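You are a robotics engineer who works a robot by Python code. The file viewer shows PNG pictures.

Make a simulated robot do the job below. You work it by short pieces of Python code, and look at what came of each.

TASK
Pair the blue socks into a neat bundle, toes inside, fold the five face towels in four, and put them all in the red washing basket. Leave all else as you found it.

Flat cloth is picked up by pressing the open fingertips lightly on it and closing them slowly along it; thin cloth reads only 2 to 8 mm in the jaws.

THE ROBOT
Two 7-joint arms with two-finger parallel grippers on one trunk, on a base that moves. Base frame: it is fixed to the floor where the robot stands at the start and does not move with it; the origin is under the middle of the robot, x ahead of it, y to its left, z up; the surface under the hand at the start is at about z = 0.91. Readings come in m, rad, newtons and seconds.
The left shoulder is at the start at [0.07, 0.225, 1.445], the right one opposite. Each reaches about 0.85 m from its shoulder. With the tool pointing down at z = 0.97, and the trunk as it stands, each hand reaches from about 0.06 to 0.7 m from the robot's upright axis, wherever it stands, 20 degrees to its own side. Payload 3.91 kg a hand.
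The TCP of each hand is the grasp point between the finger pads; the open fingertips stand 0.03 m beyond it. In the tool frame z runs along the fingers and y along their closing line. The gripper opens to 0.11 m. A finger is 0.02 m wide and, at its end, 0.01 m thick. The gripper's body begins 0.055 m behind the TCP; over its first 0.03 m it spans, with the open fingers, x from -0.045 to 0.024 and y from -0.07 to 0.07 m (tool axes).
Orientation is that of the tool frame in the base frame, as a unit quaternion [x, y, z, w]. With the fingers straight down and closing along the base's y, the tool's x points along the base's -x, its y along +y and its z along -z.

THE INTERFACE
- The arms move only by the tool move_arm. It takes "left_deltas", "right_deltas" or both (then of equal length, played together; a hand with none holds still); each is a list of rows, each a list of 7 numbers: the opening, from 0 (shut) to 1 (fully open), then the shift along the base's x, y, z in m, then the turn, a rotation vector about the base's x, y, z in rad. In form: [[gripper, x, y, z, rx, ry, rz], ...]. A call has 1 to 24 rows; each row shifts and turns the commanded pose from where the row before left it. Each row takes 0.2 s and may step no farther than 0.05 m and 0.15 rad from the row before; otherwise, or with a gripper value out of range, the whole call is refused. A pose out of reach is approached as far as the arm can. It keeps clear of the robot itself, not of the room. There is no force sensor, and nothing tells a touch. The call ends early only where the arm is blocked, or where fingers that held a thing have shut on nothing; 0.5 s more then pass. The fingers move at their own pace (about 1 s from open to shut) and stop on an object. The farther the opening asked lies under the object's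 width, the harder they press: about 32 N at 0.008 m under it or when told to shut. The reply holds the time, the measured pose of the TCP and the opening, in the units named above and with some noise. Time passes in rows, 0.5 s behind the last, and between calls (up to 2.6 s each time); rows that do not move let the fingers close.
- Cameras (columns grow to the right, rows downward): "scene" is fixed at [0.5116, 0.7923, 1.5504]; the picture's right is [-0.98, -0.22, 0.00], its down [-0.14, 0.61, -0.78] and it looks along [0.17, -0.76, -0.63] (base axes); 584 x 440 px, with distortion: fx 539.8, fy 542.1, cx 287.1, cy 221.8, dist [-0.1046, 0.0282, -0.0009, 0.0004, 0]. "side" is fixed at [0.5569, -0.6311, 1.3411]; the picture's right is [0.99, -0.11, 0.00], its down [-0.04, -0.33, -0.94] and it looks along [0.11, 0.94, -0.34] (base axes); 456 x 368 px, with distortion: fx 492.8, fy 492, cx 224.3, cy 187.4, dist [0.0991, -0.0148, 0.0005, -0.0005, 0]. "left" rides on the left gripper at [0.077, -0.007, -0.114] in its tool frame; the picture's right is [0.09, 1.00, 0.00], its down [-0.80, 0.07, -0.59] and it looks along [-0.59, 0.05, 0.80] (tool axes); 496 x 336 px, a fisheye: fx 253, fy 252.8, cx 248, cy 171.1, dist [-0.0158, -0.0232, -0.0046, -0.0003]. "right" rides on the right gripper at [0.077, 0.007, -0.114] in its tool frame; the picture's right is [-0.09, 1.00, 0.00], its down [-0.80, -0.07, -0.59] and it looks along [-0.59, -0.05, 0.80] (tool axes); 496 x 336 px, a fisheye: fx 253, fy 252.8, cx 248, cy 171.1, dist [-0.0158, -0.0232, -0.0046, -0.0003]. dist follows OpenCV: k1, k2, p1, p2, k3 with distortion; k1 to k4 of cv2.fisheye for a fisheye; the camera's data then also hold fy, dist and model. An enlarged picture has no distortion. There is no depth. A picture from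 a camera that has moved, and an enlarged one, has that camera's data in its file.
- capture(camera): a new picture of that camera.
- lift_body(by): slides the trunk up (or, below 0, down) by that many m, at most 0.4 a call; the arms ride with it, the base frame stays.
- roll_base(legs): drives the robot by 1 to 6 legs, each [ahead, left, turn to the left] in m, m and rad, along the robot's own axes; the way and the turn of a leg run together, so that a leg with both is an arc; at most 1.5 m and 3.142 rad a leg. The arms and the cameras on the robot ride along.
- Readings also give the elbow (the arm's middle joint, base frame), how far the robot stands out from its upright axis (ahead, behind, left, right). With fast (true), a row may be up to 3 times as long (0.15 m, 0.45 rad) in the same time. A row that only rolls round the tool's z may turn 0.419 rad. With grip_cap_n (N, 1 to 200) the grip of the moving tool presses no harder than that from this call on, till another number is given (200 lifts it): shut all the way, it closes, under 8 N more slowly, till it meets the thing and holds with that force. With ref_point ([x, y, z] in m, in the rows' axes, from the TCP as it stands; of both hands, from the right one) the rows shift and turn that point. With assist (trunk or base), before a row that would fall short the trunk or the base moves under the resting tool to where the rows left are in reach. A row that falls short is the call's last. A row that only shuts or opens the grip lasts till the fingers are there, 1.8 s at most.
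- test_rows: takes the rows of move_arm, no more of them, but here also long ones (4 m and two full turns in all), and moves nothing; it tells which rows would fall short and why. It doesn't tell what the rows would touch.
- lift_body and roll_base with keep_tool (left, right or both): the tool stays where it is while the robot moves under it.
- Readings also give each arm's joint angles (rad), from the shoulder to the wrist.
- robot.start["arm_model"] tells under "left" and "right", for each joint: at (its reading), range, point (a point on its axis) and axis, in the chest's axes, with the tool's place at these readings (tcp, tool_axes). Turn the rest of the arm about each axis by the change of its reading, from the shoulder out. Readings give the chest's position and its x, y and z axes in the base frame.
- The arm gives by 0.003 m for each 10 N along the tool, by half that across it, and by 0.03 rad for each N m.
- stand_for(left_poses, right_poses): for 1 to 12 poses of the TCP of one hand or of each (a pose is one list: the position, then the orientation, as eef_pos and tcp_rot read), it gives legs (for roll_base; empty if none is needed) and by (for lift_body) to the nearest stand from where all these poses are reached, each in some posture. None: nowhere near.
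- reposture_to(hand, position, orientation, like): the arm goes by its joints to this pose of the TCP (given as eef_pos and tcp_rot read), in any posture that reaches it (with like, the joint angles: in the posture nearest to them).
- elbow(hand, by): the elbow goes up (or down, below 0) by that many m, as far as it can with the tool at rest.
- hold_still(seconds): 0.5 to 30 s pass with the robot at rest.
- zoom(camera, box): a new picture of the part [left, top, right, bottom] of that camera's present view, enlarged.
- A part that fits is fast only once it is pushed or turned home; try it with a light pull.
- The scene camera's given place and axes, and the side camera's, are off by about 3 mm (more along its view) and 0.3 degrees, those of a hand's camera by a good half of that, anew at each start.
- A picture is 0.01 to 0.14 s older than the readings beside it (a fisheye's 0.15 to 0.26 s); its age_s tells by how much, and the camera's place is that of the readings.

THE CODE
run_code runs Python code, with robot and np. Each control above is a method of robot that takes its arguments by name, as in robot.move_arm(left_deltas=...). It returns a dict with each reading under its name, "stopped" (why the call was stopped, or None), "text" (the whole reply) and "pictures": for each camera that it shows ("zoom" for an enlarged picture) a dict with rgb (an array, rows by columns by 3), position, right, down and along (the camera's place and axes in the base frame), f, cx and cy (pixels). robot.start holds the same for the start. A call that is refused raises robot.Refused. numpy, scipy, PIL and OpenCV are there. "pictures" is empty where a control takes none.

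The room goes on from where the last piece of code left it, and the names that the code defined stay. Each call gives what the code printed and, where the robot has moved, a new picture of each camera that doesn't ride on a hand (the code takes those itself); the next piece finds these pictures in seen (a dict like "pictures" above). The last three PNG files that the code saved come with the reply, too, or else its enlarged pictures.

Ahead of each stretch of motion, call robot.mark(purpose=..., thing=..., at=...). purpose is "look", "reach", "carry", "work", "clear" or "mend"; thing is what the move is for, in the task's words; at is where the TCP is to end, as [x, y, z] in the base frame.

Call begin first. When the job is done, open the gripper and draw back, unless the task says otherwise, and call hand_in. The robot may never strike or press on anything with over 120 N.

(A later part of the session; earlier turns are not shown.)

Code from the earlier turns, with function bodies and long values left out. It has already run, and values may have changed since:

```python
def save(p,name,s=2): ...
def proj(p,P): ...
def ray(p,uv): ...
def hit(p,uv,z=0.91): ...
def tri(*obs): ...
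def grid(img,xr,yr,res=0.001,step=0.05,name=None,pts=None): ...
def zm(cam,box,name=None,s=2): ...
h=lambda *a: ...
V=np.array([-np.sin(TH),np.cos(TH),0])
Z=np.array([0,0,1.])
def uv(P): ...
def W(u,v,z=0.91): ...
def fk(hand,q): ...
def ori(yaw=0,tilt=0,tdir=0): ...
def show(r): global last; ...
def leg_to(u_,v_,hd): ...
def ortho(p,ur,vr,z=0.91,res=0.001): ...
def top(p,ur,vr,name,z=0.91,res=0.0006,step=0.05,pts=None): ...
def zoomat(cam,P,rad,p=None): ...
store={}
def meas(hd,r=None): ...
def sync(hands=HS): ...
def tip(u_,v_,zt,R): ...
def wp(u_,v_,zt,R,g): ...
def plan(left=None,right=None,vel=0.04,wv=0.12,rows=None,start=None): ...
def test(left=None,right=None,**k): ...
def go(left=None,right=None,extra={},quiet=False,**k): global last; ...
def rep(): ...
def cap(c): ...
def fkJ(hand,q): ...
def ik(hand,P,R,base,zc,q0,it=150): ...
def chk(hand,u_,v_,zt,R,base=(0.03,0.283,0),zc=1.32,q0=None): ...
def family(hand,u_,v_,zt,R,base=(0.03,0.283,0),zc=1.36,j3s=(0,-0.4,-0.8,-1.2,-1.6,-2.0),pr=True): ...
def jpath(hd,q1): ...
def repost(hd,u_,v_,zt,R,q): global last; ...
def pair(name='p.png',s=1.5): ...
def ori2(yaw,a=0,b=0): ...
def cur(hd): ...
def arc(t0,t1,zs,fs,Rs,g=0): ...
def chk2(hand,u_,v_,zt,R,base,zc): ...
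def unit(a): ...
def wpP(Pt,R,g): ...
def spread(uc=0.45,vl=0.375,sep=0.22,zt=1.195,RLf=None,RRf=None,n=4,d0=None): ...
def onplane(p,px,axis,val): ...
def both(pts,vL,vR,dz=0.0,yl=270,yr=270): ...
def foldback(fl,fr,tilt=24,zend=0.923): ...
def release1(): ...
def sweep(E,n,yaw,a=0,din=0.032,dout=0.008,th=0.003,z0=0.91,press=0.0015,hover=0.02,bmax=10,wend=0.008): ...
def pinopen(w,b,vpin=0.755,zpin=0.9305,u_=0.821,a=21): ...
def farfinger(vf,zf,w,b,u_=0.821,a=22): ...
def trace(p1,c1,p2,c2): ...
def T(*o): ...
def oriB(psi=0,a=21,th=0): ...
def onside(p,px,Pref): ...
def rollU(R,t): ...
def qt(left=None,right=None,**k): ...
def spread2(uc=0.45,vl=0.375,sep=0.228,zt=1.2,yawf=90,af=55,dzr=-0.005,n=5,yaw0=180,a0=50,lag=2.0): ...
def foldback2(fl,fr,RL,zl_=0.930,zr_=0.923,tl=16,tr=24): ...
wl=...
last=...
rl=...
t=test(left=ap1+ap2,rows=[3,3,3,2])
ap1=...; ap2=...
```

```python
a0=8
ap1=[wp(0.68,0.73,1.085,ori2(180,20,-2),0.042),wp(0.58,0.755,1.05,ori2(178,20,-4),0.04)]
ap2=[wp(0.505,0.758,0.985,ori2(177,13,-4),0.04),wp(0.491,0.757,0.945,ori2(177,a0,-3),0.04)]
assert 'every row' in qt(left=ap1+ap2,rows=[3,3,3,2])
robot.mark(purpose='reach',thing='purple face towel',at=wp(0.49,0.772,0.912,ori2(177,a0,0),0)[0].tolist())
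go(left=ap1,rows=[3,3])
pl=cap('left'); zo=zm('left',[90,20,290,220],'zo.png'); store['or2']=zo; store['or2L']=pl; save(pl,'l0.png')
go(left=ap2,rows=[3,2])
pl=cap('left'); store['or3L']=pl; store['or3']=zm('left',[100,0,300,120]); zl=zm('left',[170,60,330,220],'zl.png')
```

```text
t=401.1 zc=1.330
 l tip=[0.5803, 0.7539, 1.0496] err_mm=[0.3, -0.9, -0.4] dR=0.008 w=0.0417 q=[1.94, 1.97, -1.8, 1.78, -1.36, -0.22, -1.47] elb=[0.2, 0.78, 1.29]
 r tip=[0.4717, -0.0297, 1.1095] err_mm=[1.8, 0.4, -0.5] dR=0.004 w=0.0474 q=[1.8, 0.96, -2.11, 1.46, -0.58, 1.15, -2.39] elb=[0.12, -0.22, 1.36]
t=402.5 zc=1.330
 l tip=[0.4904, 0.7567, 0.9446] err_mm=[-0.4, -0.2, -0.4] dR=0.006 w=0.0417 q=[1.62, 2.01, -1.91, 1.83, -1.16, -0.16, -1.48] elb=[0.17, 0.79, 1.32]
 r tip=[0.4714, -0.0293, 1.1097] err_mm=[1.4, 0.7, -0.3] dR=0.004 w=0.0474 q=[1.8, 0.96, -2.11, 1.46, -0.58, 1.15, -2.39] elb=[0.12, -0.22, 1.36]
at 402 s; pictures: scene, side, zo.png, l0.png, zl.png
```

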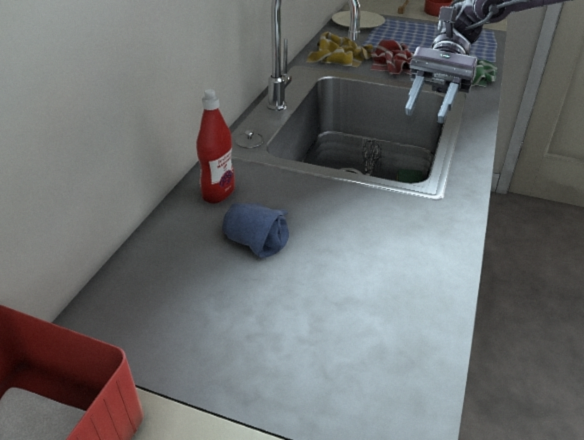

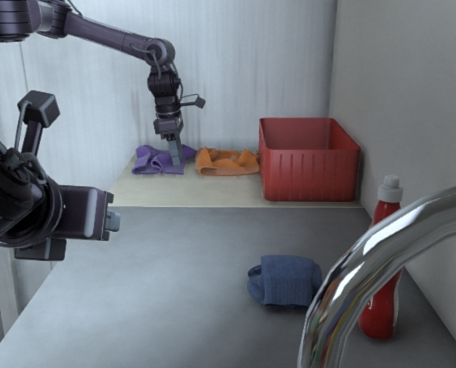

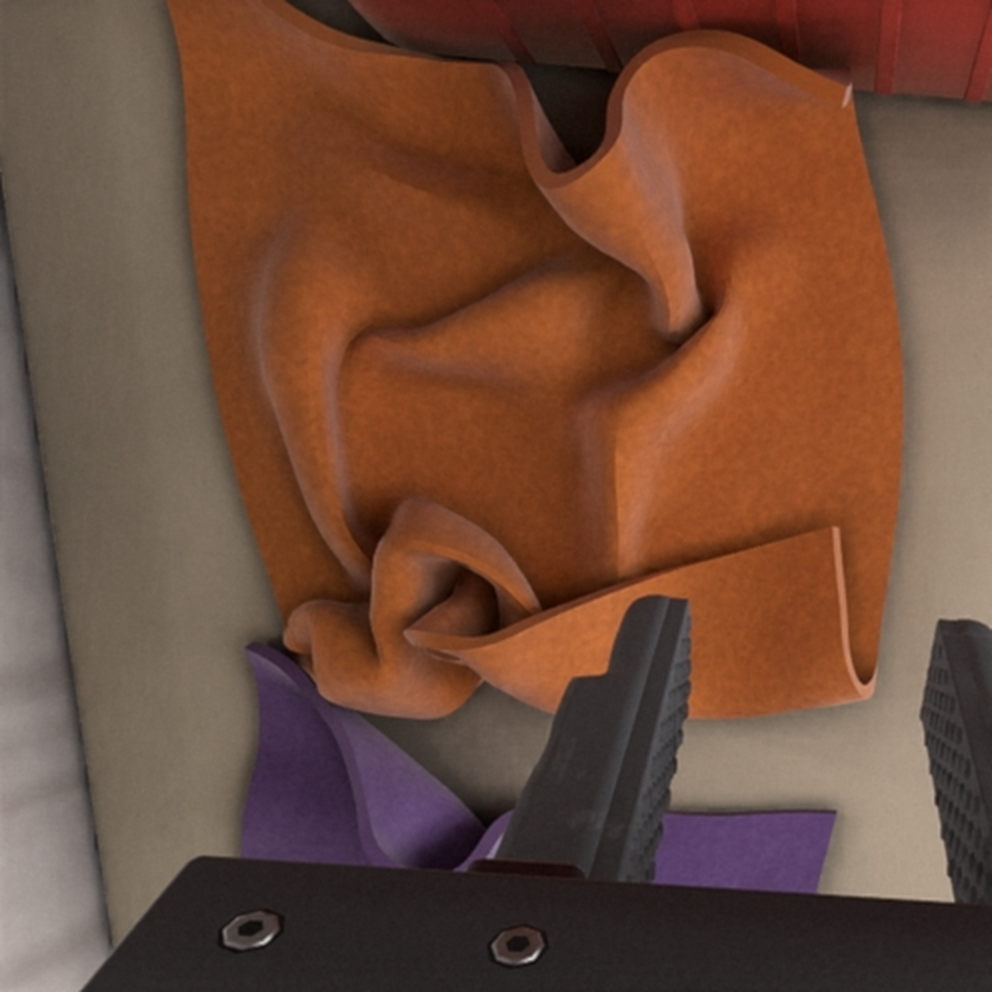

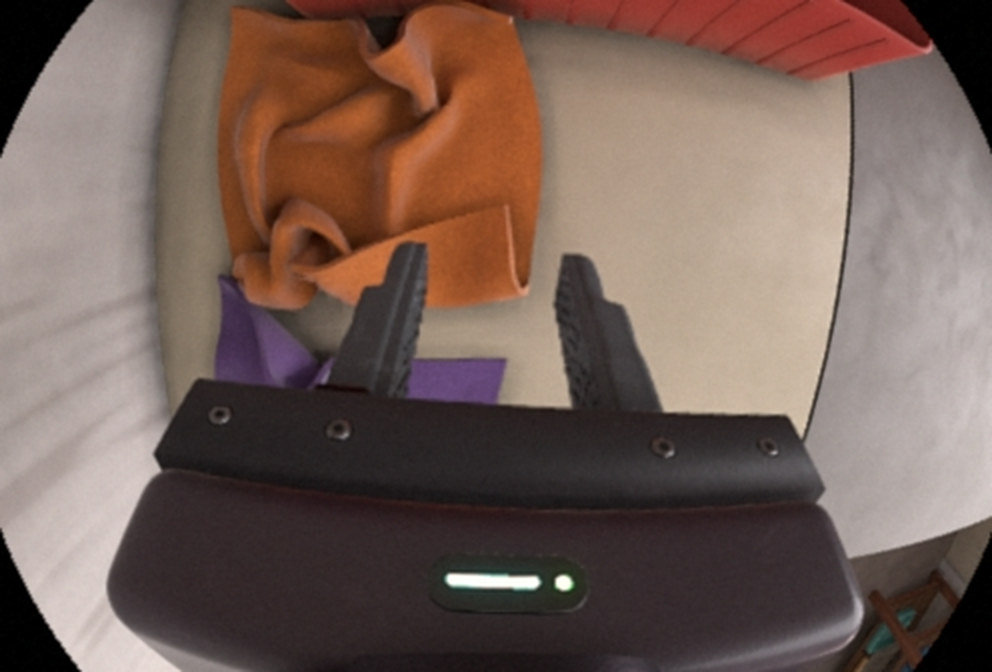

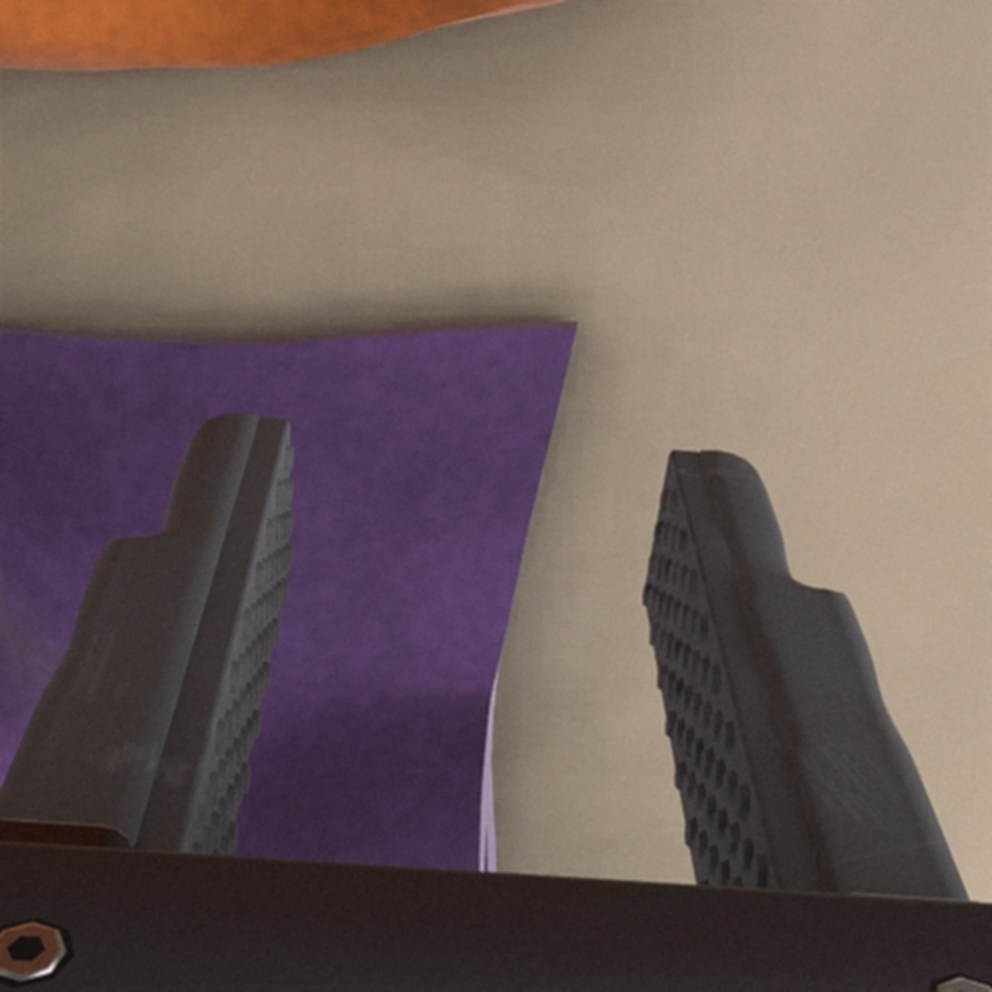

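```python
c0=uv(hit(zl,h(577,325),0.914)); c1=uv(hit(zl,h(505,640),0.914)); c2=uv(hit(zl,h(280,343),0.914)); print(c0,unit(c1-c0),unit(c2-c0))
E=c0[:2]+0.014*unit(c1-c0)[:2]
ws=sweep(E,(0.03,1),178,a=a0,din=0.032)
assert 'every row' in qt(left=ws[1:])
go(left=ws[1:]+[ws[-1]],rows=[2,3,4,1])
w=last['left_gripper_width']; assert 0.003<w<0.0095,w
c=cur('left')
up=[wp(c[0]-0.002,c[1]-0.005,1.0,ori2(178,16,-4),0),wp(0.51,0.70,1.13,ori2(179,30,0),0),wp(0.555,0.55,1.255,ori2(180,42,0),0),wp(0.575,0.39,1.31,ori2(180,50,0),0)]
cr=cur('right')
wr=[wp(0.475,-0.01,1.108,ori2(262,63,0),0.048),wp(0.49,0.04,1.10,ori2(262,66,0),0.046),wp(0.51,0.11,1.09,ori2(263,70,0),0.044),wp(0.525,0.16,1.085,ori2(264,73,0),0.042)]
t=test(left=up,right=wr,rows=[3,4,5,5])
if 'every row' in t['text']:
    robot.mark(purpose='work',thing='purple face towel',at=up[-1][0].tolist())
    go(left=up,right=wr,rows=[3,4,5,5])
    last=robot.hold_still(seconds=5)
    zs=zm('scene',[190,60,410,390],'zs.png'); zd=zm('side',[110,0,290,225],'zd.png'); zl=zm('left',[200,90,350,230],'zl.png'); zr=zm('right',[170,0,330,120])
```

```text
[0.503  0.7454 0.914 ] [-0.9884  0.1516  0.    ] [-0.1111  0.9938  0.    ]
t=404.7 zc=1.330
 l tip=[0.4893, 0.7728, 0.9133] err_mm=[-0.7, -2.4, 1.5] dR=0.009 w=0.0069 q=[1.56, 1.96, -2.0, 1.8, -1.02, -0.27, -1.44] elb=[0.19, 0.78, 1.32]
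 r tip=[0.4701, -0.0306, 1.1097] err_mm=[0.2, -0.5, -0.3] dR=0.004 w=0.0474 q=[1.8, 0.96, -2.11, 1.46, -0.58, 1.15, -2.39] elb=[0.12, -0.22, 1.36]
N 17 every row is in reach
t=409.7 zc=1.330
 l tip=[0.5744, 0.3893, 1.309] err_mm=[-0.6, -0.8, -1.0] dR=0.002 w=0.0066 q=[0.0, 2.42, 0.64, 2.41, -1.19, 0.06, 0.1] elb=[0.26, 0.66, 1.56]
 r tip=[0.5246, 0.1592, 1.0853] err_mm=[-0.2, -0.8, 0.4] dR=0.009 w=0.0414 q=[1.44, 0.68, -1.83, 1.48, -0.27, 0.91, -2.12] elb=[0.2, -0.18, 1.29]
at 416 s; pictures: scene, side, zs.png, zd.png, zl.png
```

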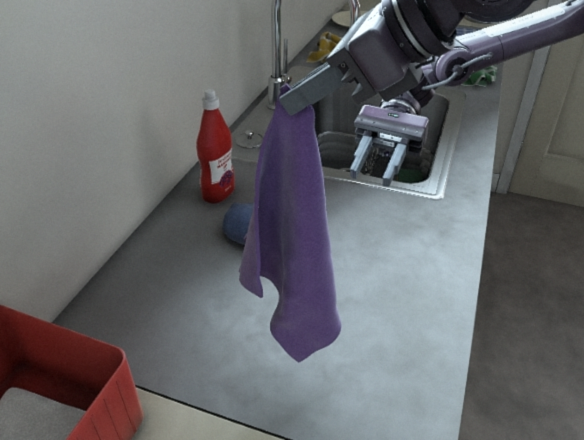

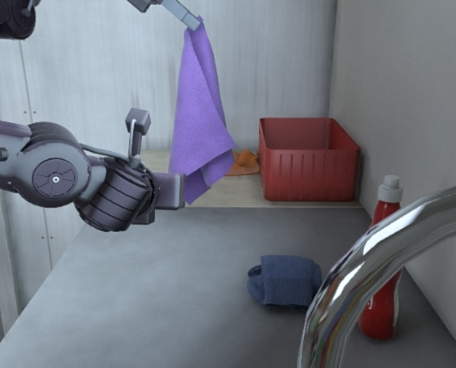

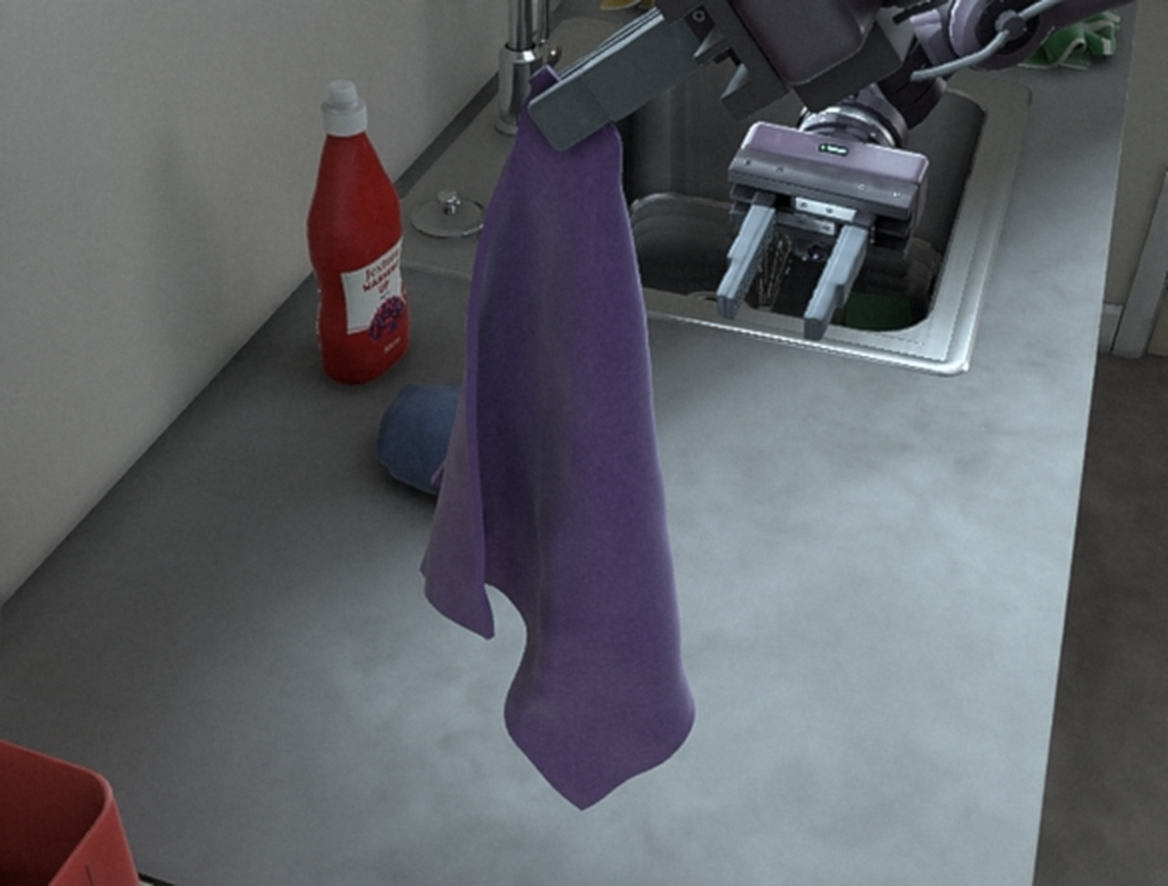

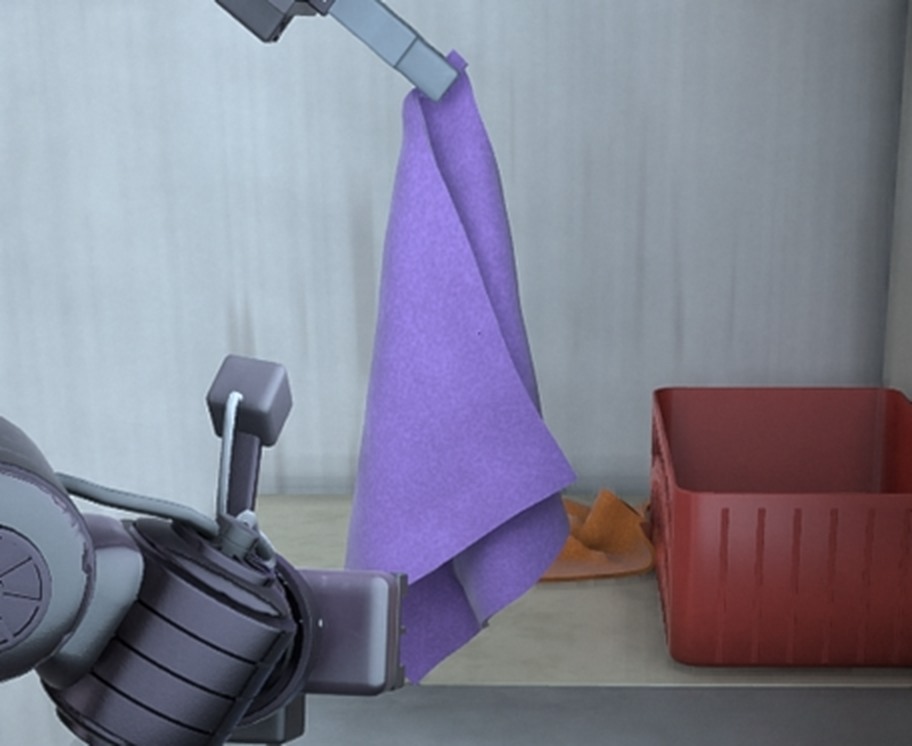

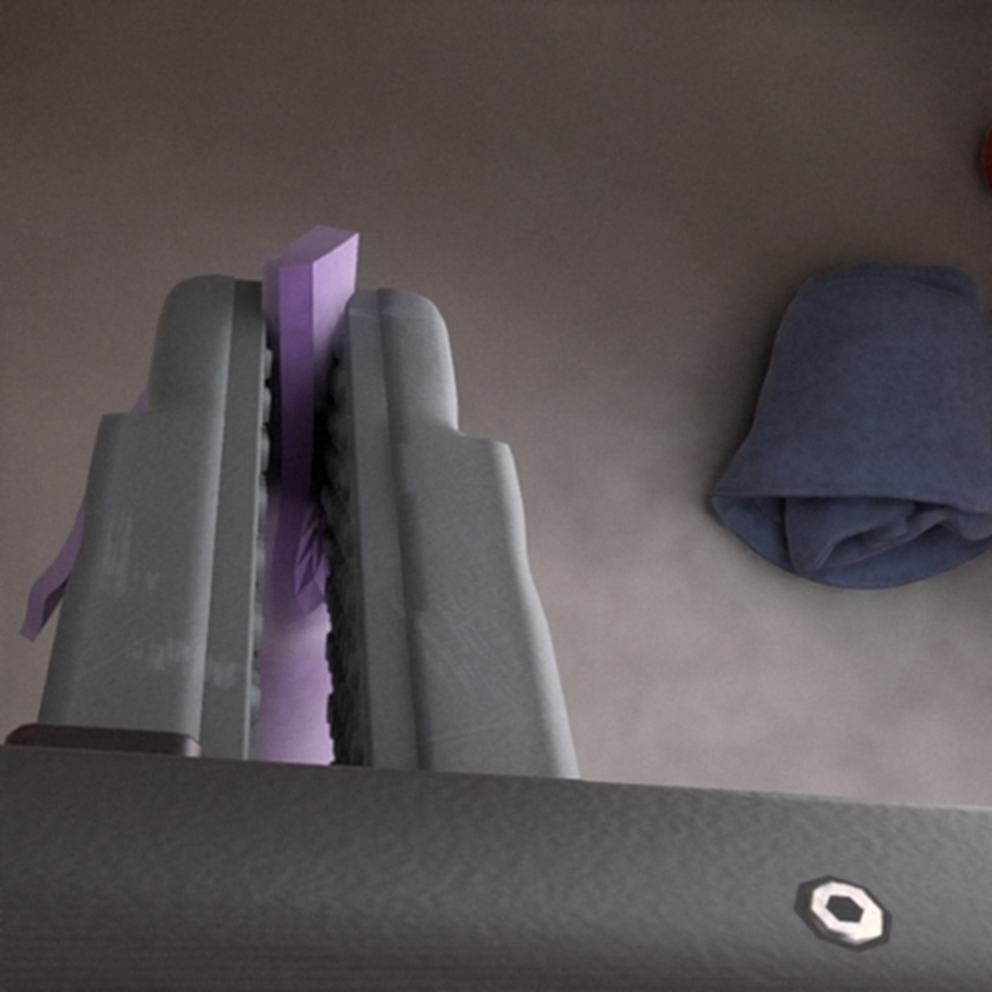

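```python
C=T((zd,h(578,478)),(zs,h(433,485)))
save(zr,'zr.png')
print(onplane(zd,h(500,523),V,C[1]),onplane(zd,h(540,420),V,C[1]))
for yw in (110,100,90):
  for a_ in (50,42):
    w=[wp(0.578,0.395,1.31,ori2((180+yw)/2,(50+a_)/2-4,0),0),wp(0.575,0.40,1.31,ori2(yw,a_,0),0)]
    w2=[wp(0.56,0.395,1.29,ori2(150,35,0),0),wp(0.52,0.385,1.25,ori2(210,20,0),0),wp(0.46,0.375,1.2,ori2(270,8,0),0)]
    print(yw,a_,qt(left=w)[:140],'|',qt(left=w+w2)[:140])
```

```text
[0.6445 0.3731 1.0949] [2.4 2.4]
[0.601  0.3731 1.0685] [0.6245 0.3731 1.1302]
110 50 every row is in reach | every row is in reach
110 42 every row is in reach | every row is in reach
100 50 every row is in reach | every row is in reach
100 42 every row is in reach | every row is in reach
90 50 every row is in reach | every row is in reach
90 42 every row is in reach | every row is in reach
at 416 s; pictures: scene, side, zr.png
```

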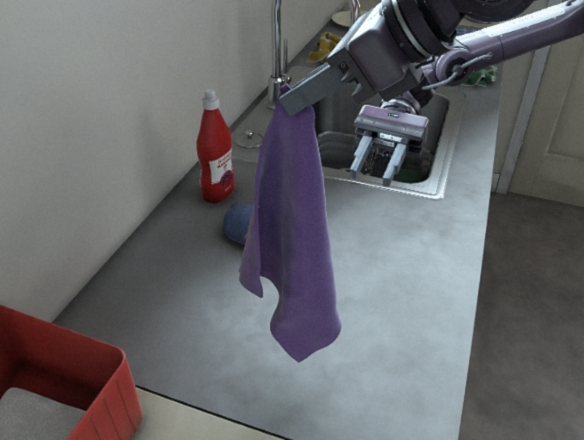

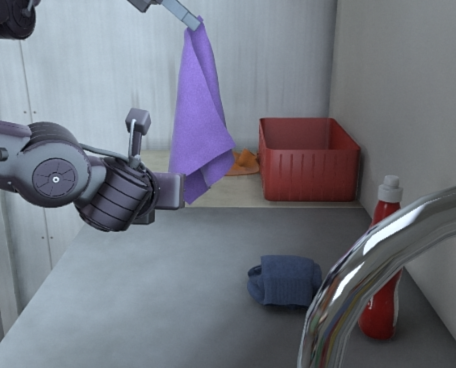

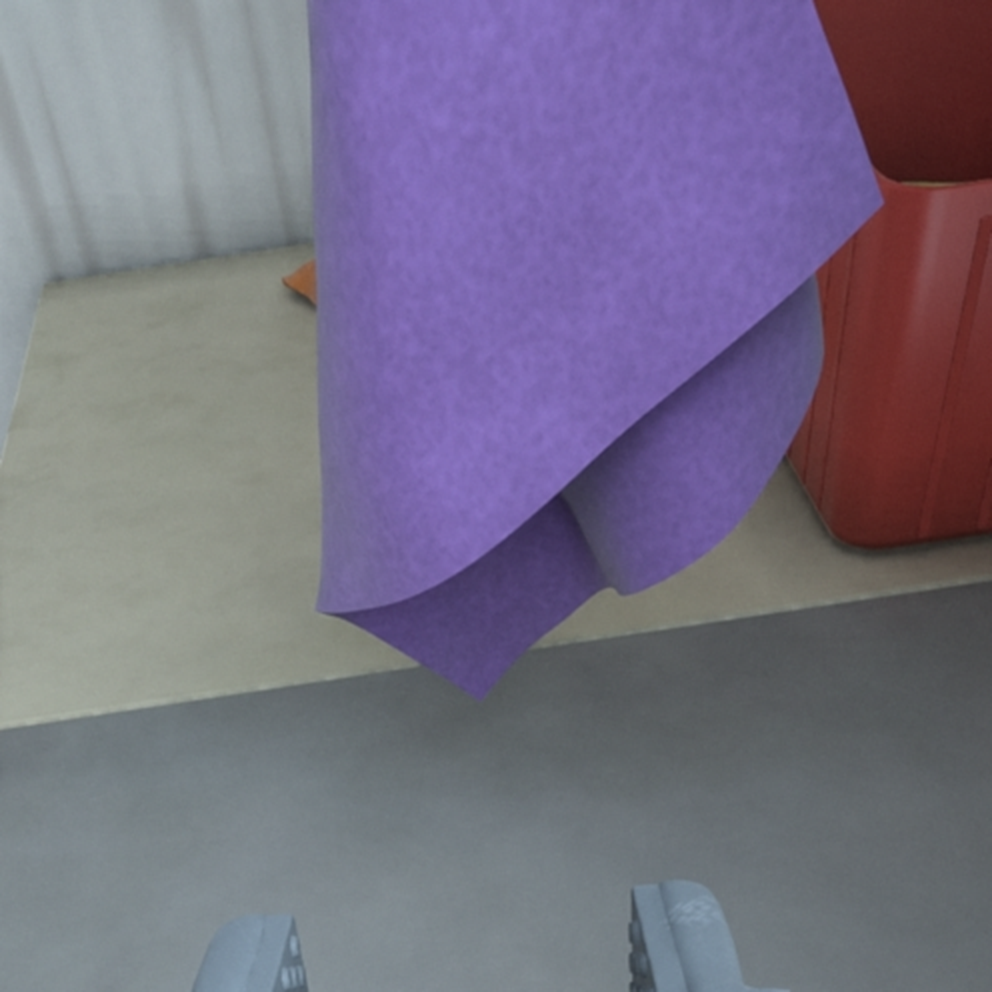

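```python
T((zr,h(560,490)),(zd,h(452,557))); T((zr,h(884,203)),(zd,h(578,478)),(zs,h(433,485)))
w=[wp(0.576,0.392,1.31,ori2(168,49,0),0),wp(0.578,0.397,1.31,ori2(135,47,0),0),wp(0.578,0.40,1.31,ori2(104,48,0),0),wp(0.578,0.40,1.31,ori2(96,49,0),0)]
assert 'every row' in qt(left=w,rows=[3,4,4,3])
go(left=w,rows=[3,4,4,3])
last=robot.hold_still(seconds=6)
zs=zm('scene',[190,60,410,390],'zs.png'); zd=zm('side',[110,0,290,225],'zd.png'); zr=zm('right',[170,0,330,130],'zr.png'); zl=zm('left',[170,30,330,190])
```

```text
[0.5703 0.3739 1.0445] [3.3 3.3]
[0.6448 0.3728 1.0949] [0.5 2.1 2.6]
t=419.7 zc=1.330
 l tip=[0.5771, 0.3995, 1.3097] err_mm=[-0.8, -0.4, -0.4] dR=0.005 w=0.0042 q=[0.18, 1.82, 0.22, 1.91, -1.0, 0.86, -1.86] elb=[0.29, 0.76, 1.41]
 r tip=[0.5248, 0.1601, 1.0853] err_mm=[-0.0, 0.1, 0.4] dR=0.009 w=0.0414 q=[1.44, 0.68, -1.83, 1.48, -0.27, 0.91, -2.12] elb=[0.2, -0.18, 1.29]
at 426 s; pictures: scene, side, zs.png, zd.png, zr.png
```

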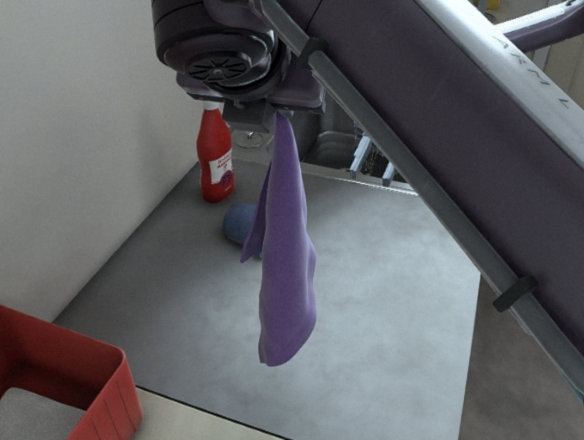

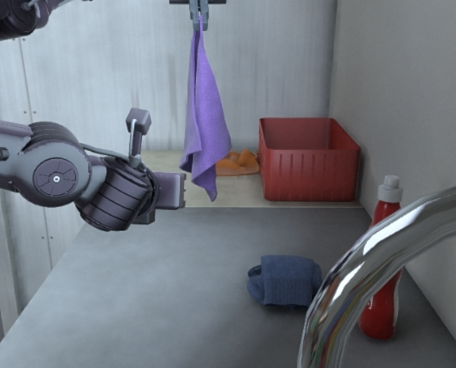

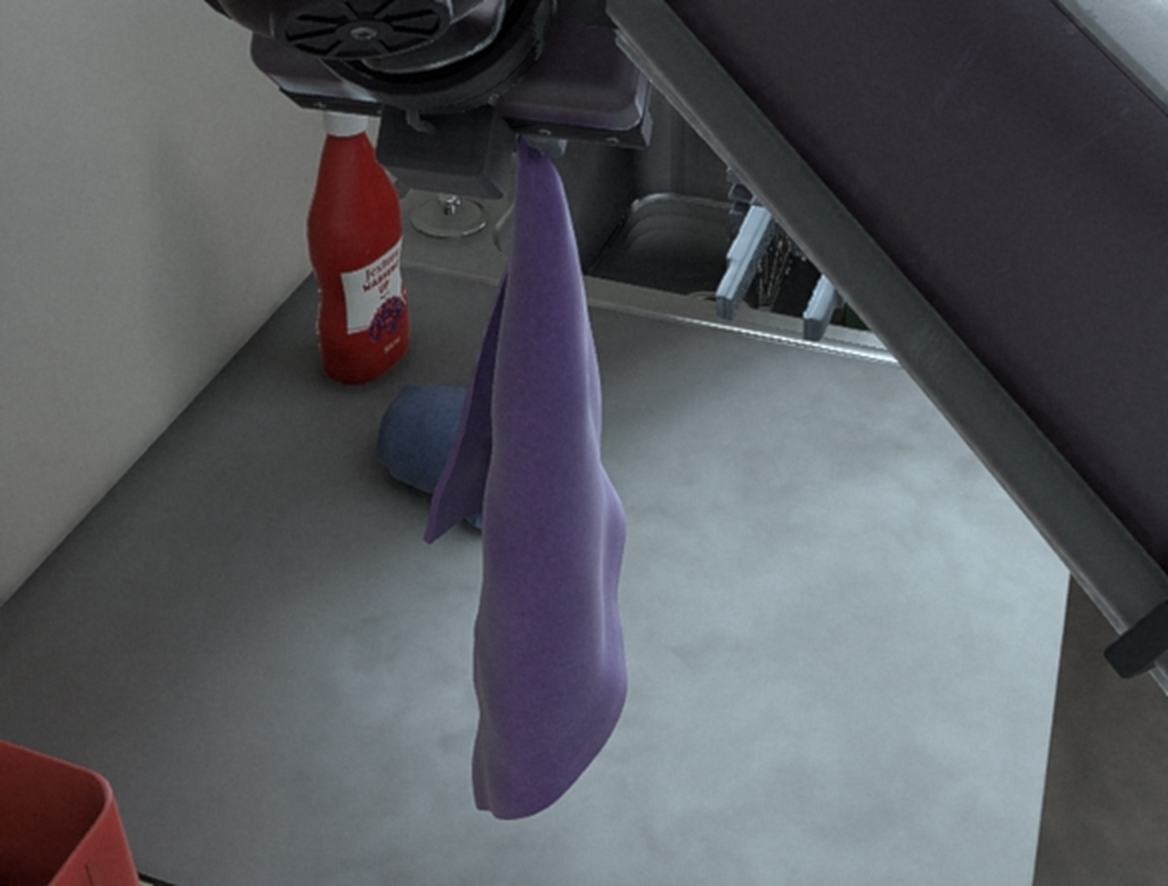

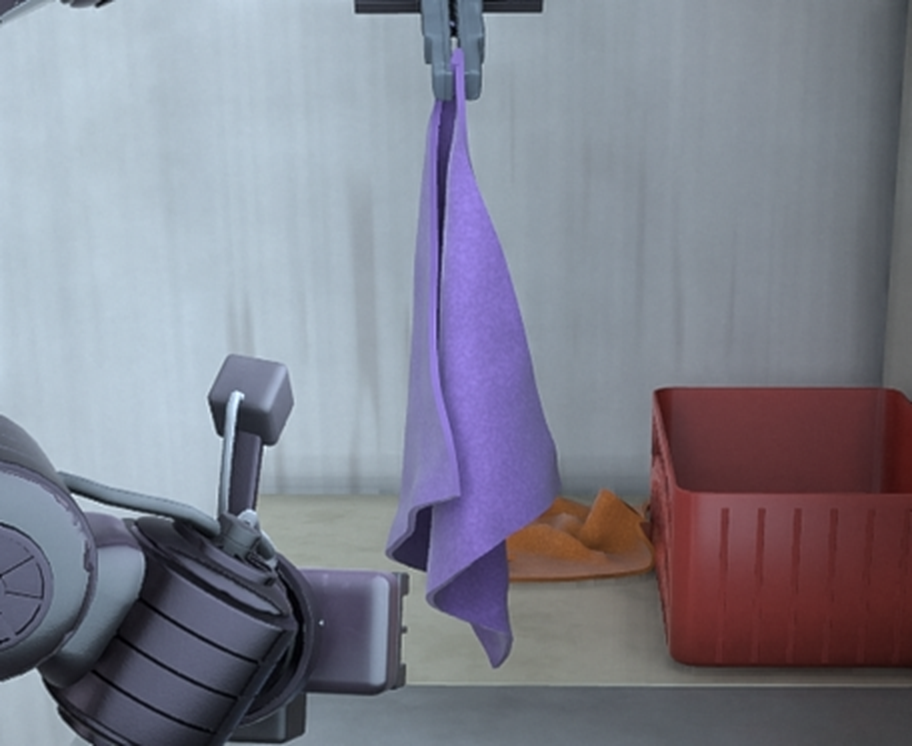

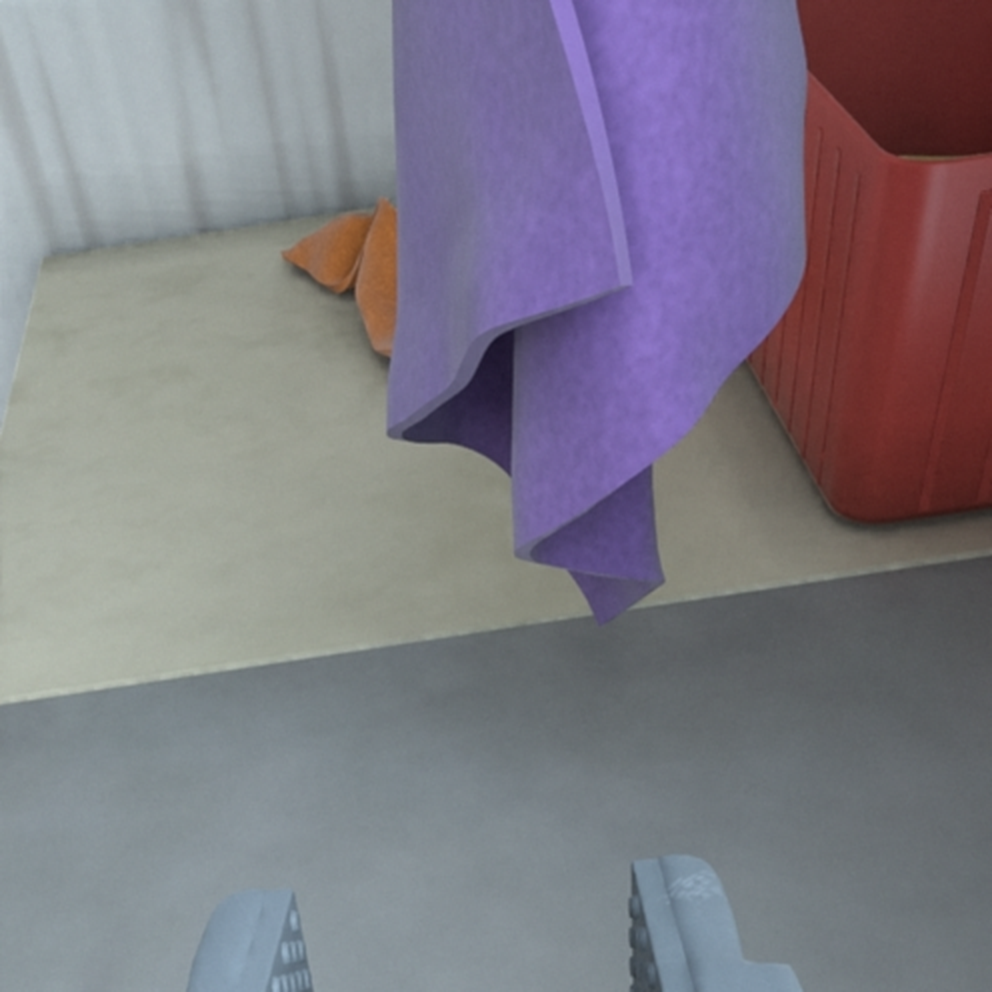

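```python
C=T((zd,h(458,497)),(zr,h(626,286)))
print('lower edge'); T((zd,h(415,508)),(zr,h(490,335)))
print('bulge low'); T((zd,h(430,600)),(zr,h(520,555)))
save(zl,'zl.png')
```

```text
[0.5786 0.3375 1.0942] [0.2 0.2]
lower edge
[0.5518 0.3622 1.08  ] [0.6 0.6]
bulge low
[0.5576 0.3768 1.0183] [1.2 1.2]
at 426 s; pictures: zl.png
```

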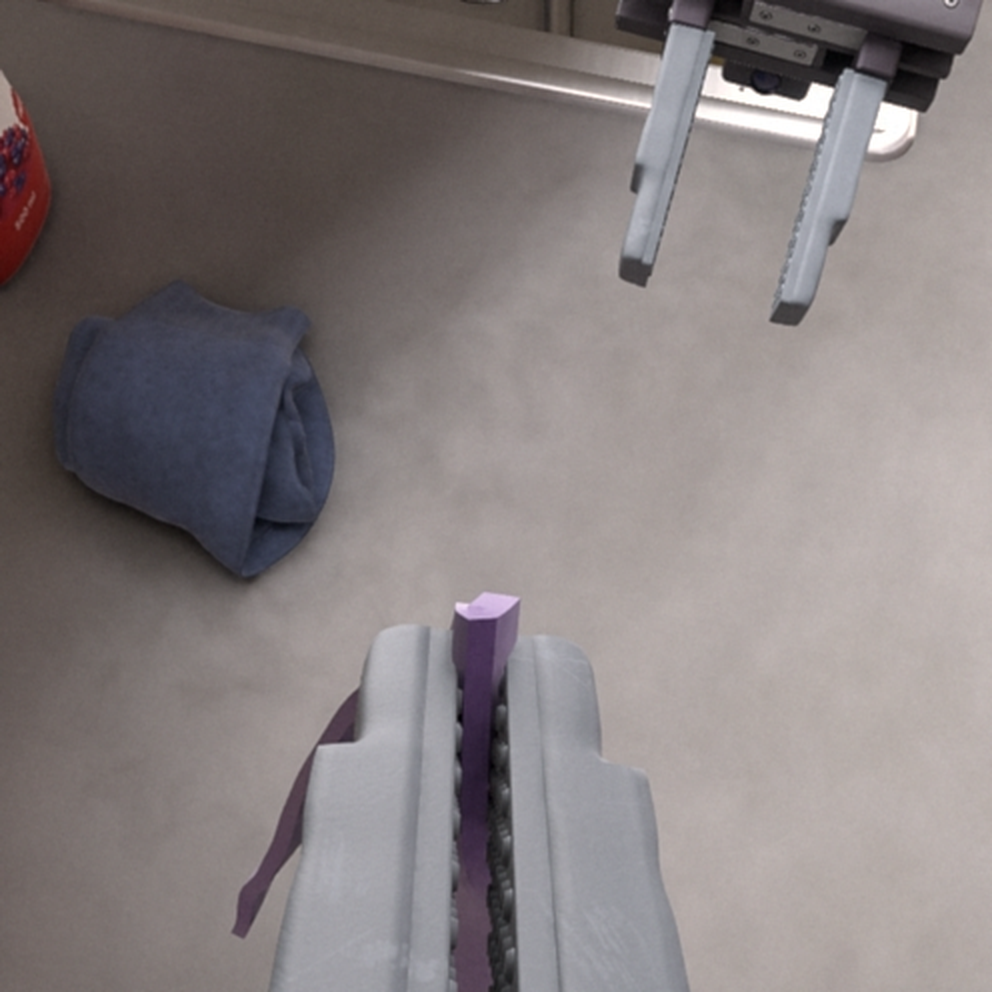

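```python
def pinchpose(C,yaw,a,lat,depth=0.021,off=0.016):
    R=ori2(yaw,a,0); P=W(*C)+depth*R[:,2]+off*R[:,0]+lat*R[:,1]; return P,R
for yw in (300,295,290,285):
    P,Rp=pinchpose(C,yw,67,-0.010)
    so=[wpP(P-0.062*Rp[:,2],Rp,0.03)]
    r_=qt(right=so+[wpP(P,Rp,0.03)],rows=[7,3]); print(yw,uv(P),uv(Rp[:,1]),r_[:120])
    if 'every row' in r_: break
else: raise SystemExit
robot.mark(purpose='reach',thing='purple face towel',at=wpP(P,Rp,0)[0].tolist())
zr0=zr
go(right=so,rows=[7])
zr=zm('right',[170,50,330,210],'zr.png'); zd=zm('side',[150,80,270,200],'zd.png')
```

```text
300 [0.5572 0.3547 1.1007] [0.866 0.5   0.   ] right hand would fall short: row 7 (row 7: the arm is stretched; short by 0.01 m and 0.052 rad; another posture of the a
295 [0.5588 0.3565 1.1007] [0.9063 0.4226 0.    ] every row is in reach
t=428.3 zc=1.330
 l tip=[0.5771, 0.3993, 1.3096] err_mm=[-0.9, -0.6, -0.5] dR=0.005 w=0.0042 q=[0.18, 1.82, 0.23, 1.91, -1.0, 0.86, -1.86] elb=[0.29, 0.76, 1.41]
 r tip=[0.5827, 0.3046, 1.1242] err_mm=[-0.2, -0.1, -0.6] dR=0.006 w=0.0315 q=[1.55, -0.2, -2.06, 0.53, -0.24, 1.56, -2.09] elb=[0.33, 0.03, 1.31]
at 429 s; pictures: scene, side, zr.png, zd.png
```

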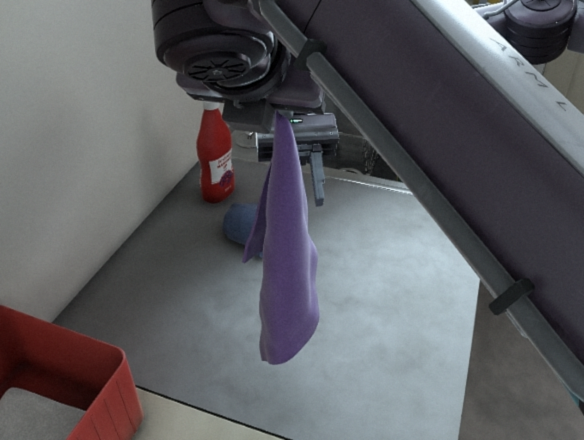

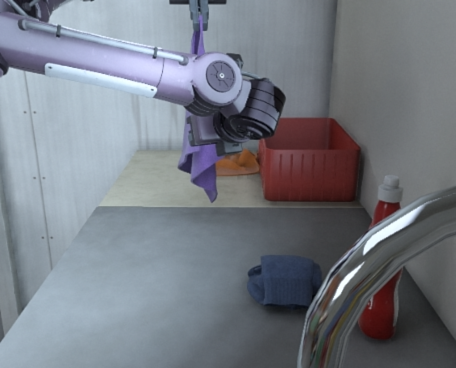

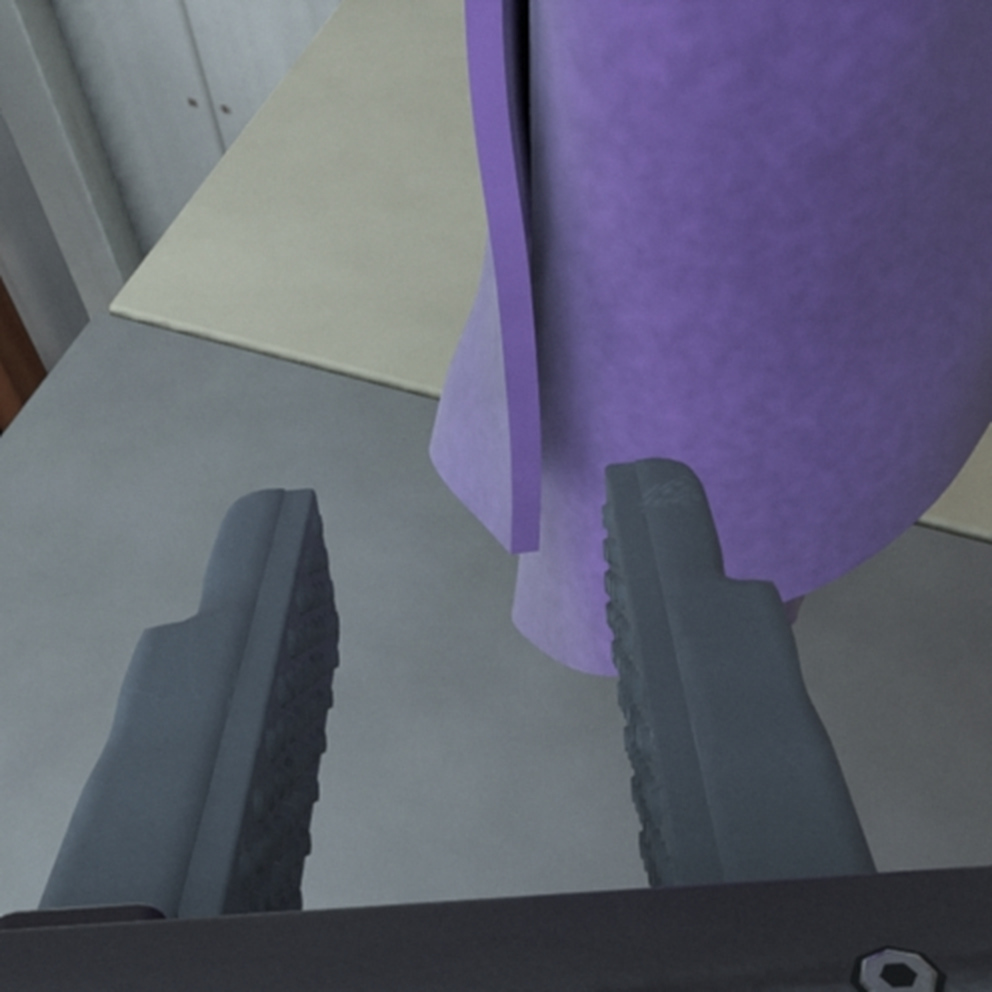

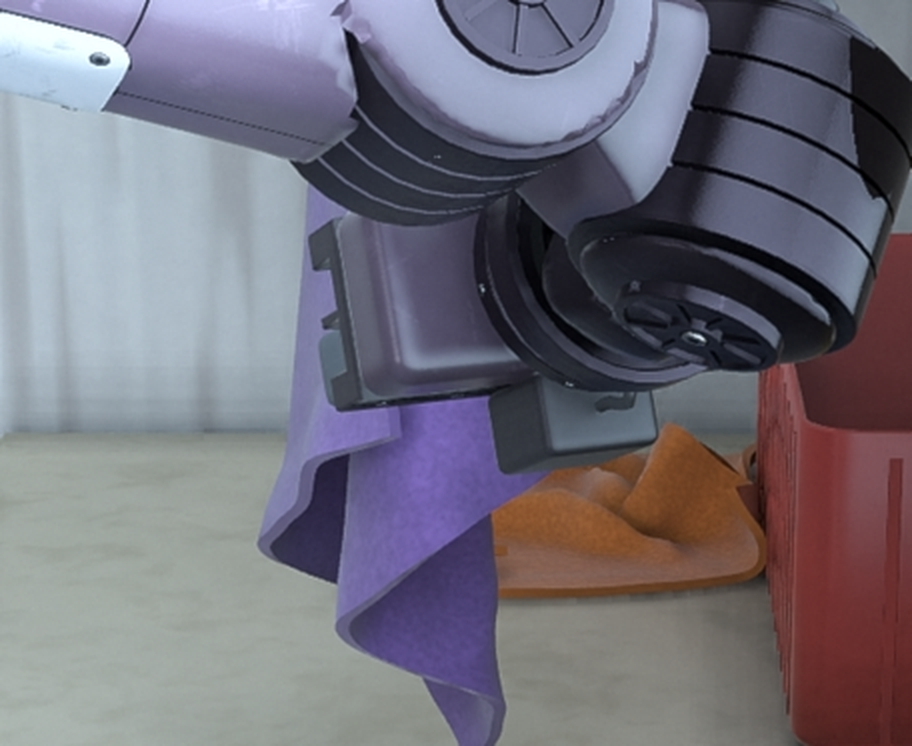

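```python
C=T((zr,h(524,552)),(zd,h(397,440)))
print('bulge lower edge'); trace(zr,[(515,620),(560,660),(610,675),(800,595),(880,550),(945,490)],zd,[(340,630),(380,590),(430,555),(490,512),(540,480),(600,440)])
```

```text
[0.5778 0.3259 1.0973] [0.9 0.9]
bulge lower edge
(515, 620) [0.5568 0.361  1.0252] 0.0008
(560, 660) [0.5741 0.3421 1.0463] 0.0
(610, 675) [0.5862 0.3355 1.057 ] 0.0
(800, 595) [0.6128 0.3508 1.072 ] 0.0
(880, 550) [0.6223 0.3608 1.0755] 0.0001
(945, 490) [0.6289 0.3758 1.0758] 0.0001
at 429 s; pictures: none, as the robot has not moved
```

```python
P,Rp=pinchpose(C,294,67,-0.010,depth=0.019)
print(uv(P))
go(right=[wpP(P,Rp,0.03)],rows=[3])
zr=zm('right',[170,70,330,230],'zr.png'); zd=zm('side',[150,80,270,200],'zd.png')
```

```text
[0.559  0.3435 1.1047]
t=432.1 zc=1.330
 l tip=[0.5771, 0.3995, 1.3095] err_mm=[-0.8, -0.4, -0.6] dR=0.005 w=0.0042 q=[0.18, 1.82, 0.23, 1.91, -1.0, 0.86, -1.86] elb=[0.29, 0.76, 1.41]
 r tip=[0.5587, 0.3423, 1.1046] err_mm=[-0.1, -1.0, 0.1] dR=0.009 w=0.0315 q=[1.55, -0.15, -2.02, 0.74, -0.26, 1.38, -2.1] elb=[0.33, 0.02, 1.32]
at 433 s; pictures: scene, side, zr.png, zd.png
```

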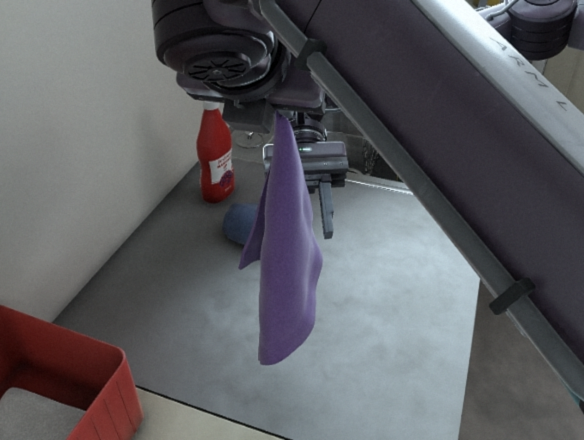

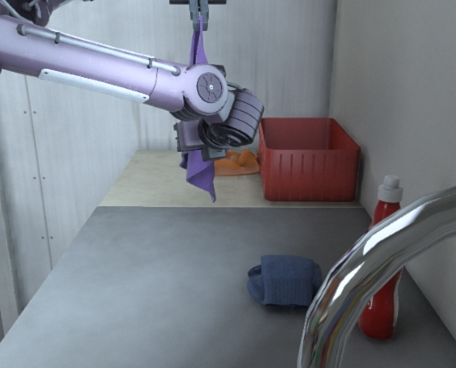

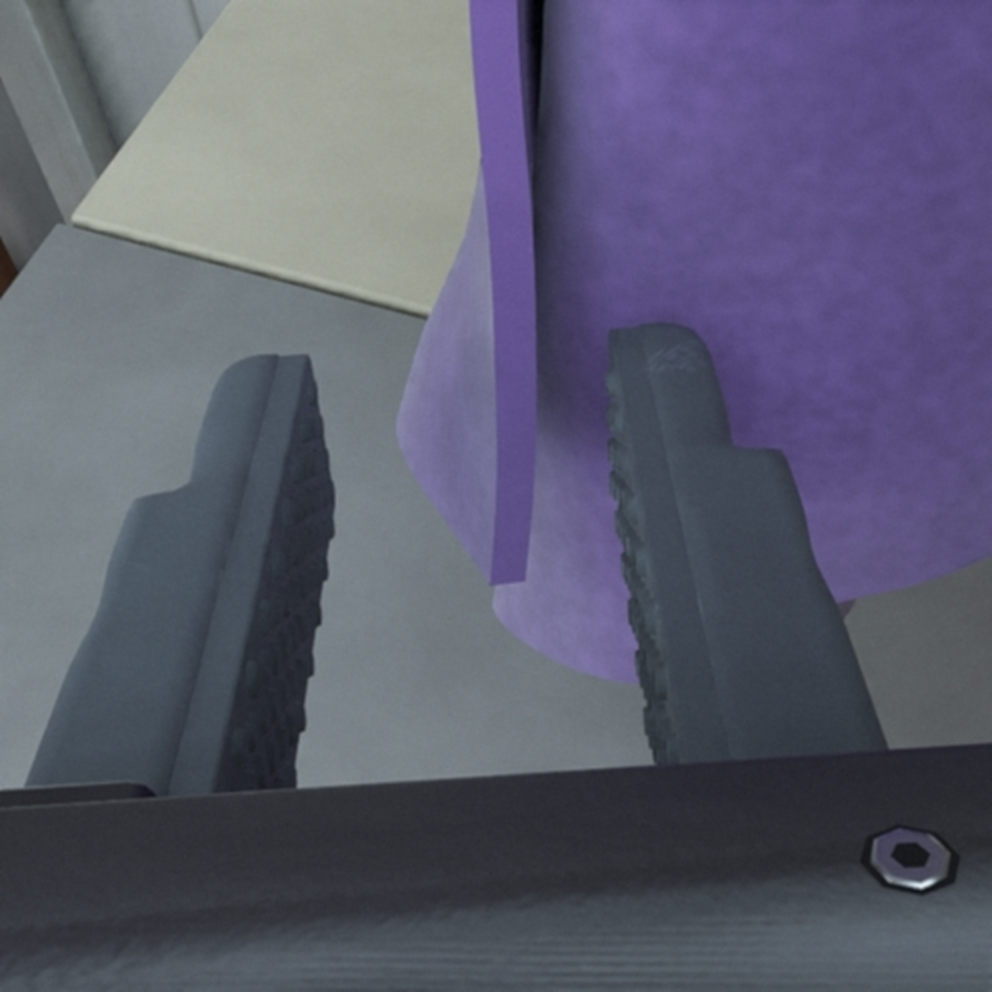

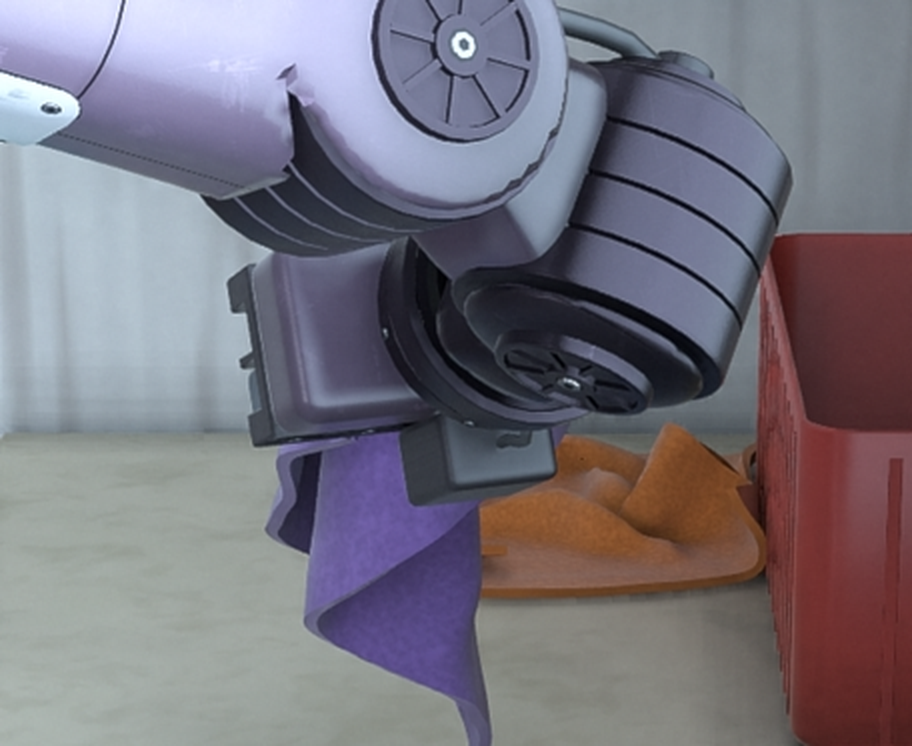

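```python
P2=P+0.004*Rp[:,2]+0.002*Rp[:,1]
go(right=[wpP(P2,Rp,0),wpP(P2+0.0005*Z,Rp,0)],rows=[3,2])
assert 0.0025<last['right_gripper_width']<0.0045
zr=zm('right',[170,70,330,230],'zr.png')
RL=ori2(270,8,0)
wl,wr=spread2(uc=0.46,yaw0=96,a0=49,yawf=270,af=8,dzr=0.0,n=6,lag=1.6)
t=test(left=wl,right=wr)
if 'every row' in t['text']:
    robot.mark(purpose='work',thing='purple face towel',at=wl[-1][0].tolist())
    go(left=wl,right=wr)
    last=robot.hold_still(seconds=2)
    zs=zm('scene',[320,130,470,370],'zs.png'); zd=zm('side',[50,50,230,290],'zd.png')
```

```text
t=435.1 zc=1.330
 l tip=[0.5772, 0.3995, 1.3094] err_mm=[-0.7, -0.4, -0.7] dR=0.005 w=0.0042 q=[0.18, 1.82, 0.23, 1.91, -1.0, 0.86, -1.86] elb=[0.29, 0.76, 1.41]
 r tip=[0.5594, 0.3466, 1.1029] err_mm=[0.0, -1.0, -0.5] dR=0.007 w=0.0024 q=[1.54, -0.15, -2.01, 0.73, -0.26, 1.37, -2.1] elb=[0.33, 0.02, 1.31]
Traceback (most recent call last):
  File "code167", line 4, in <module>
    assert 0.0025<last['right_gripper_width']<0.0045
           ^^^^^^^^^^^^^^^^^^^^^^^^^^^^^^^^^^^^^^^^^
AssertionError
at 435 s; pictures: scene, side
```

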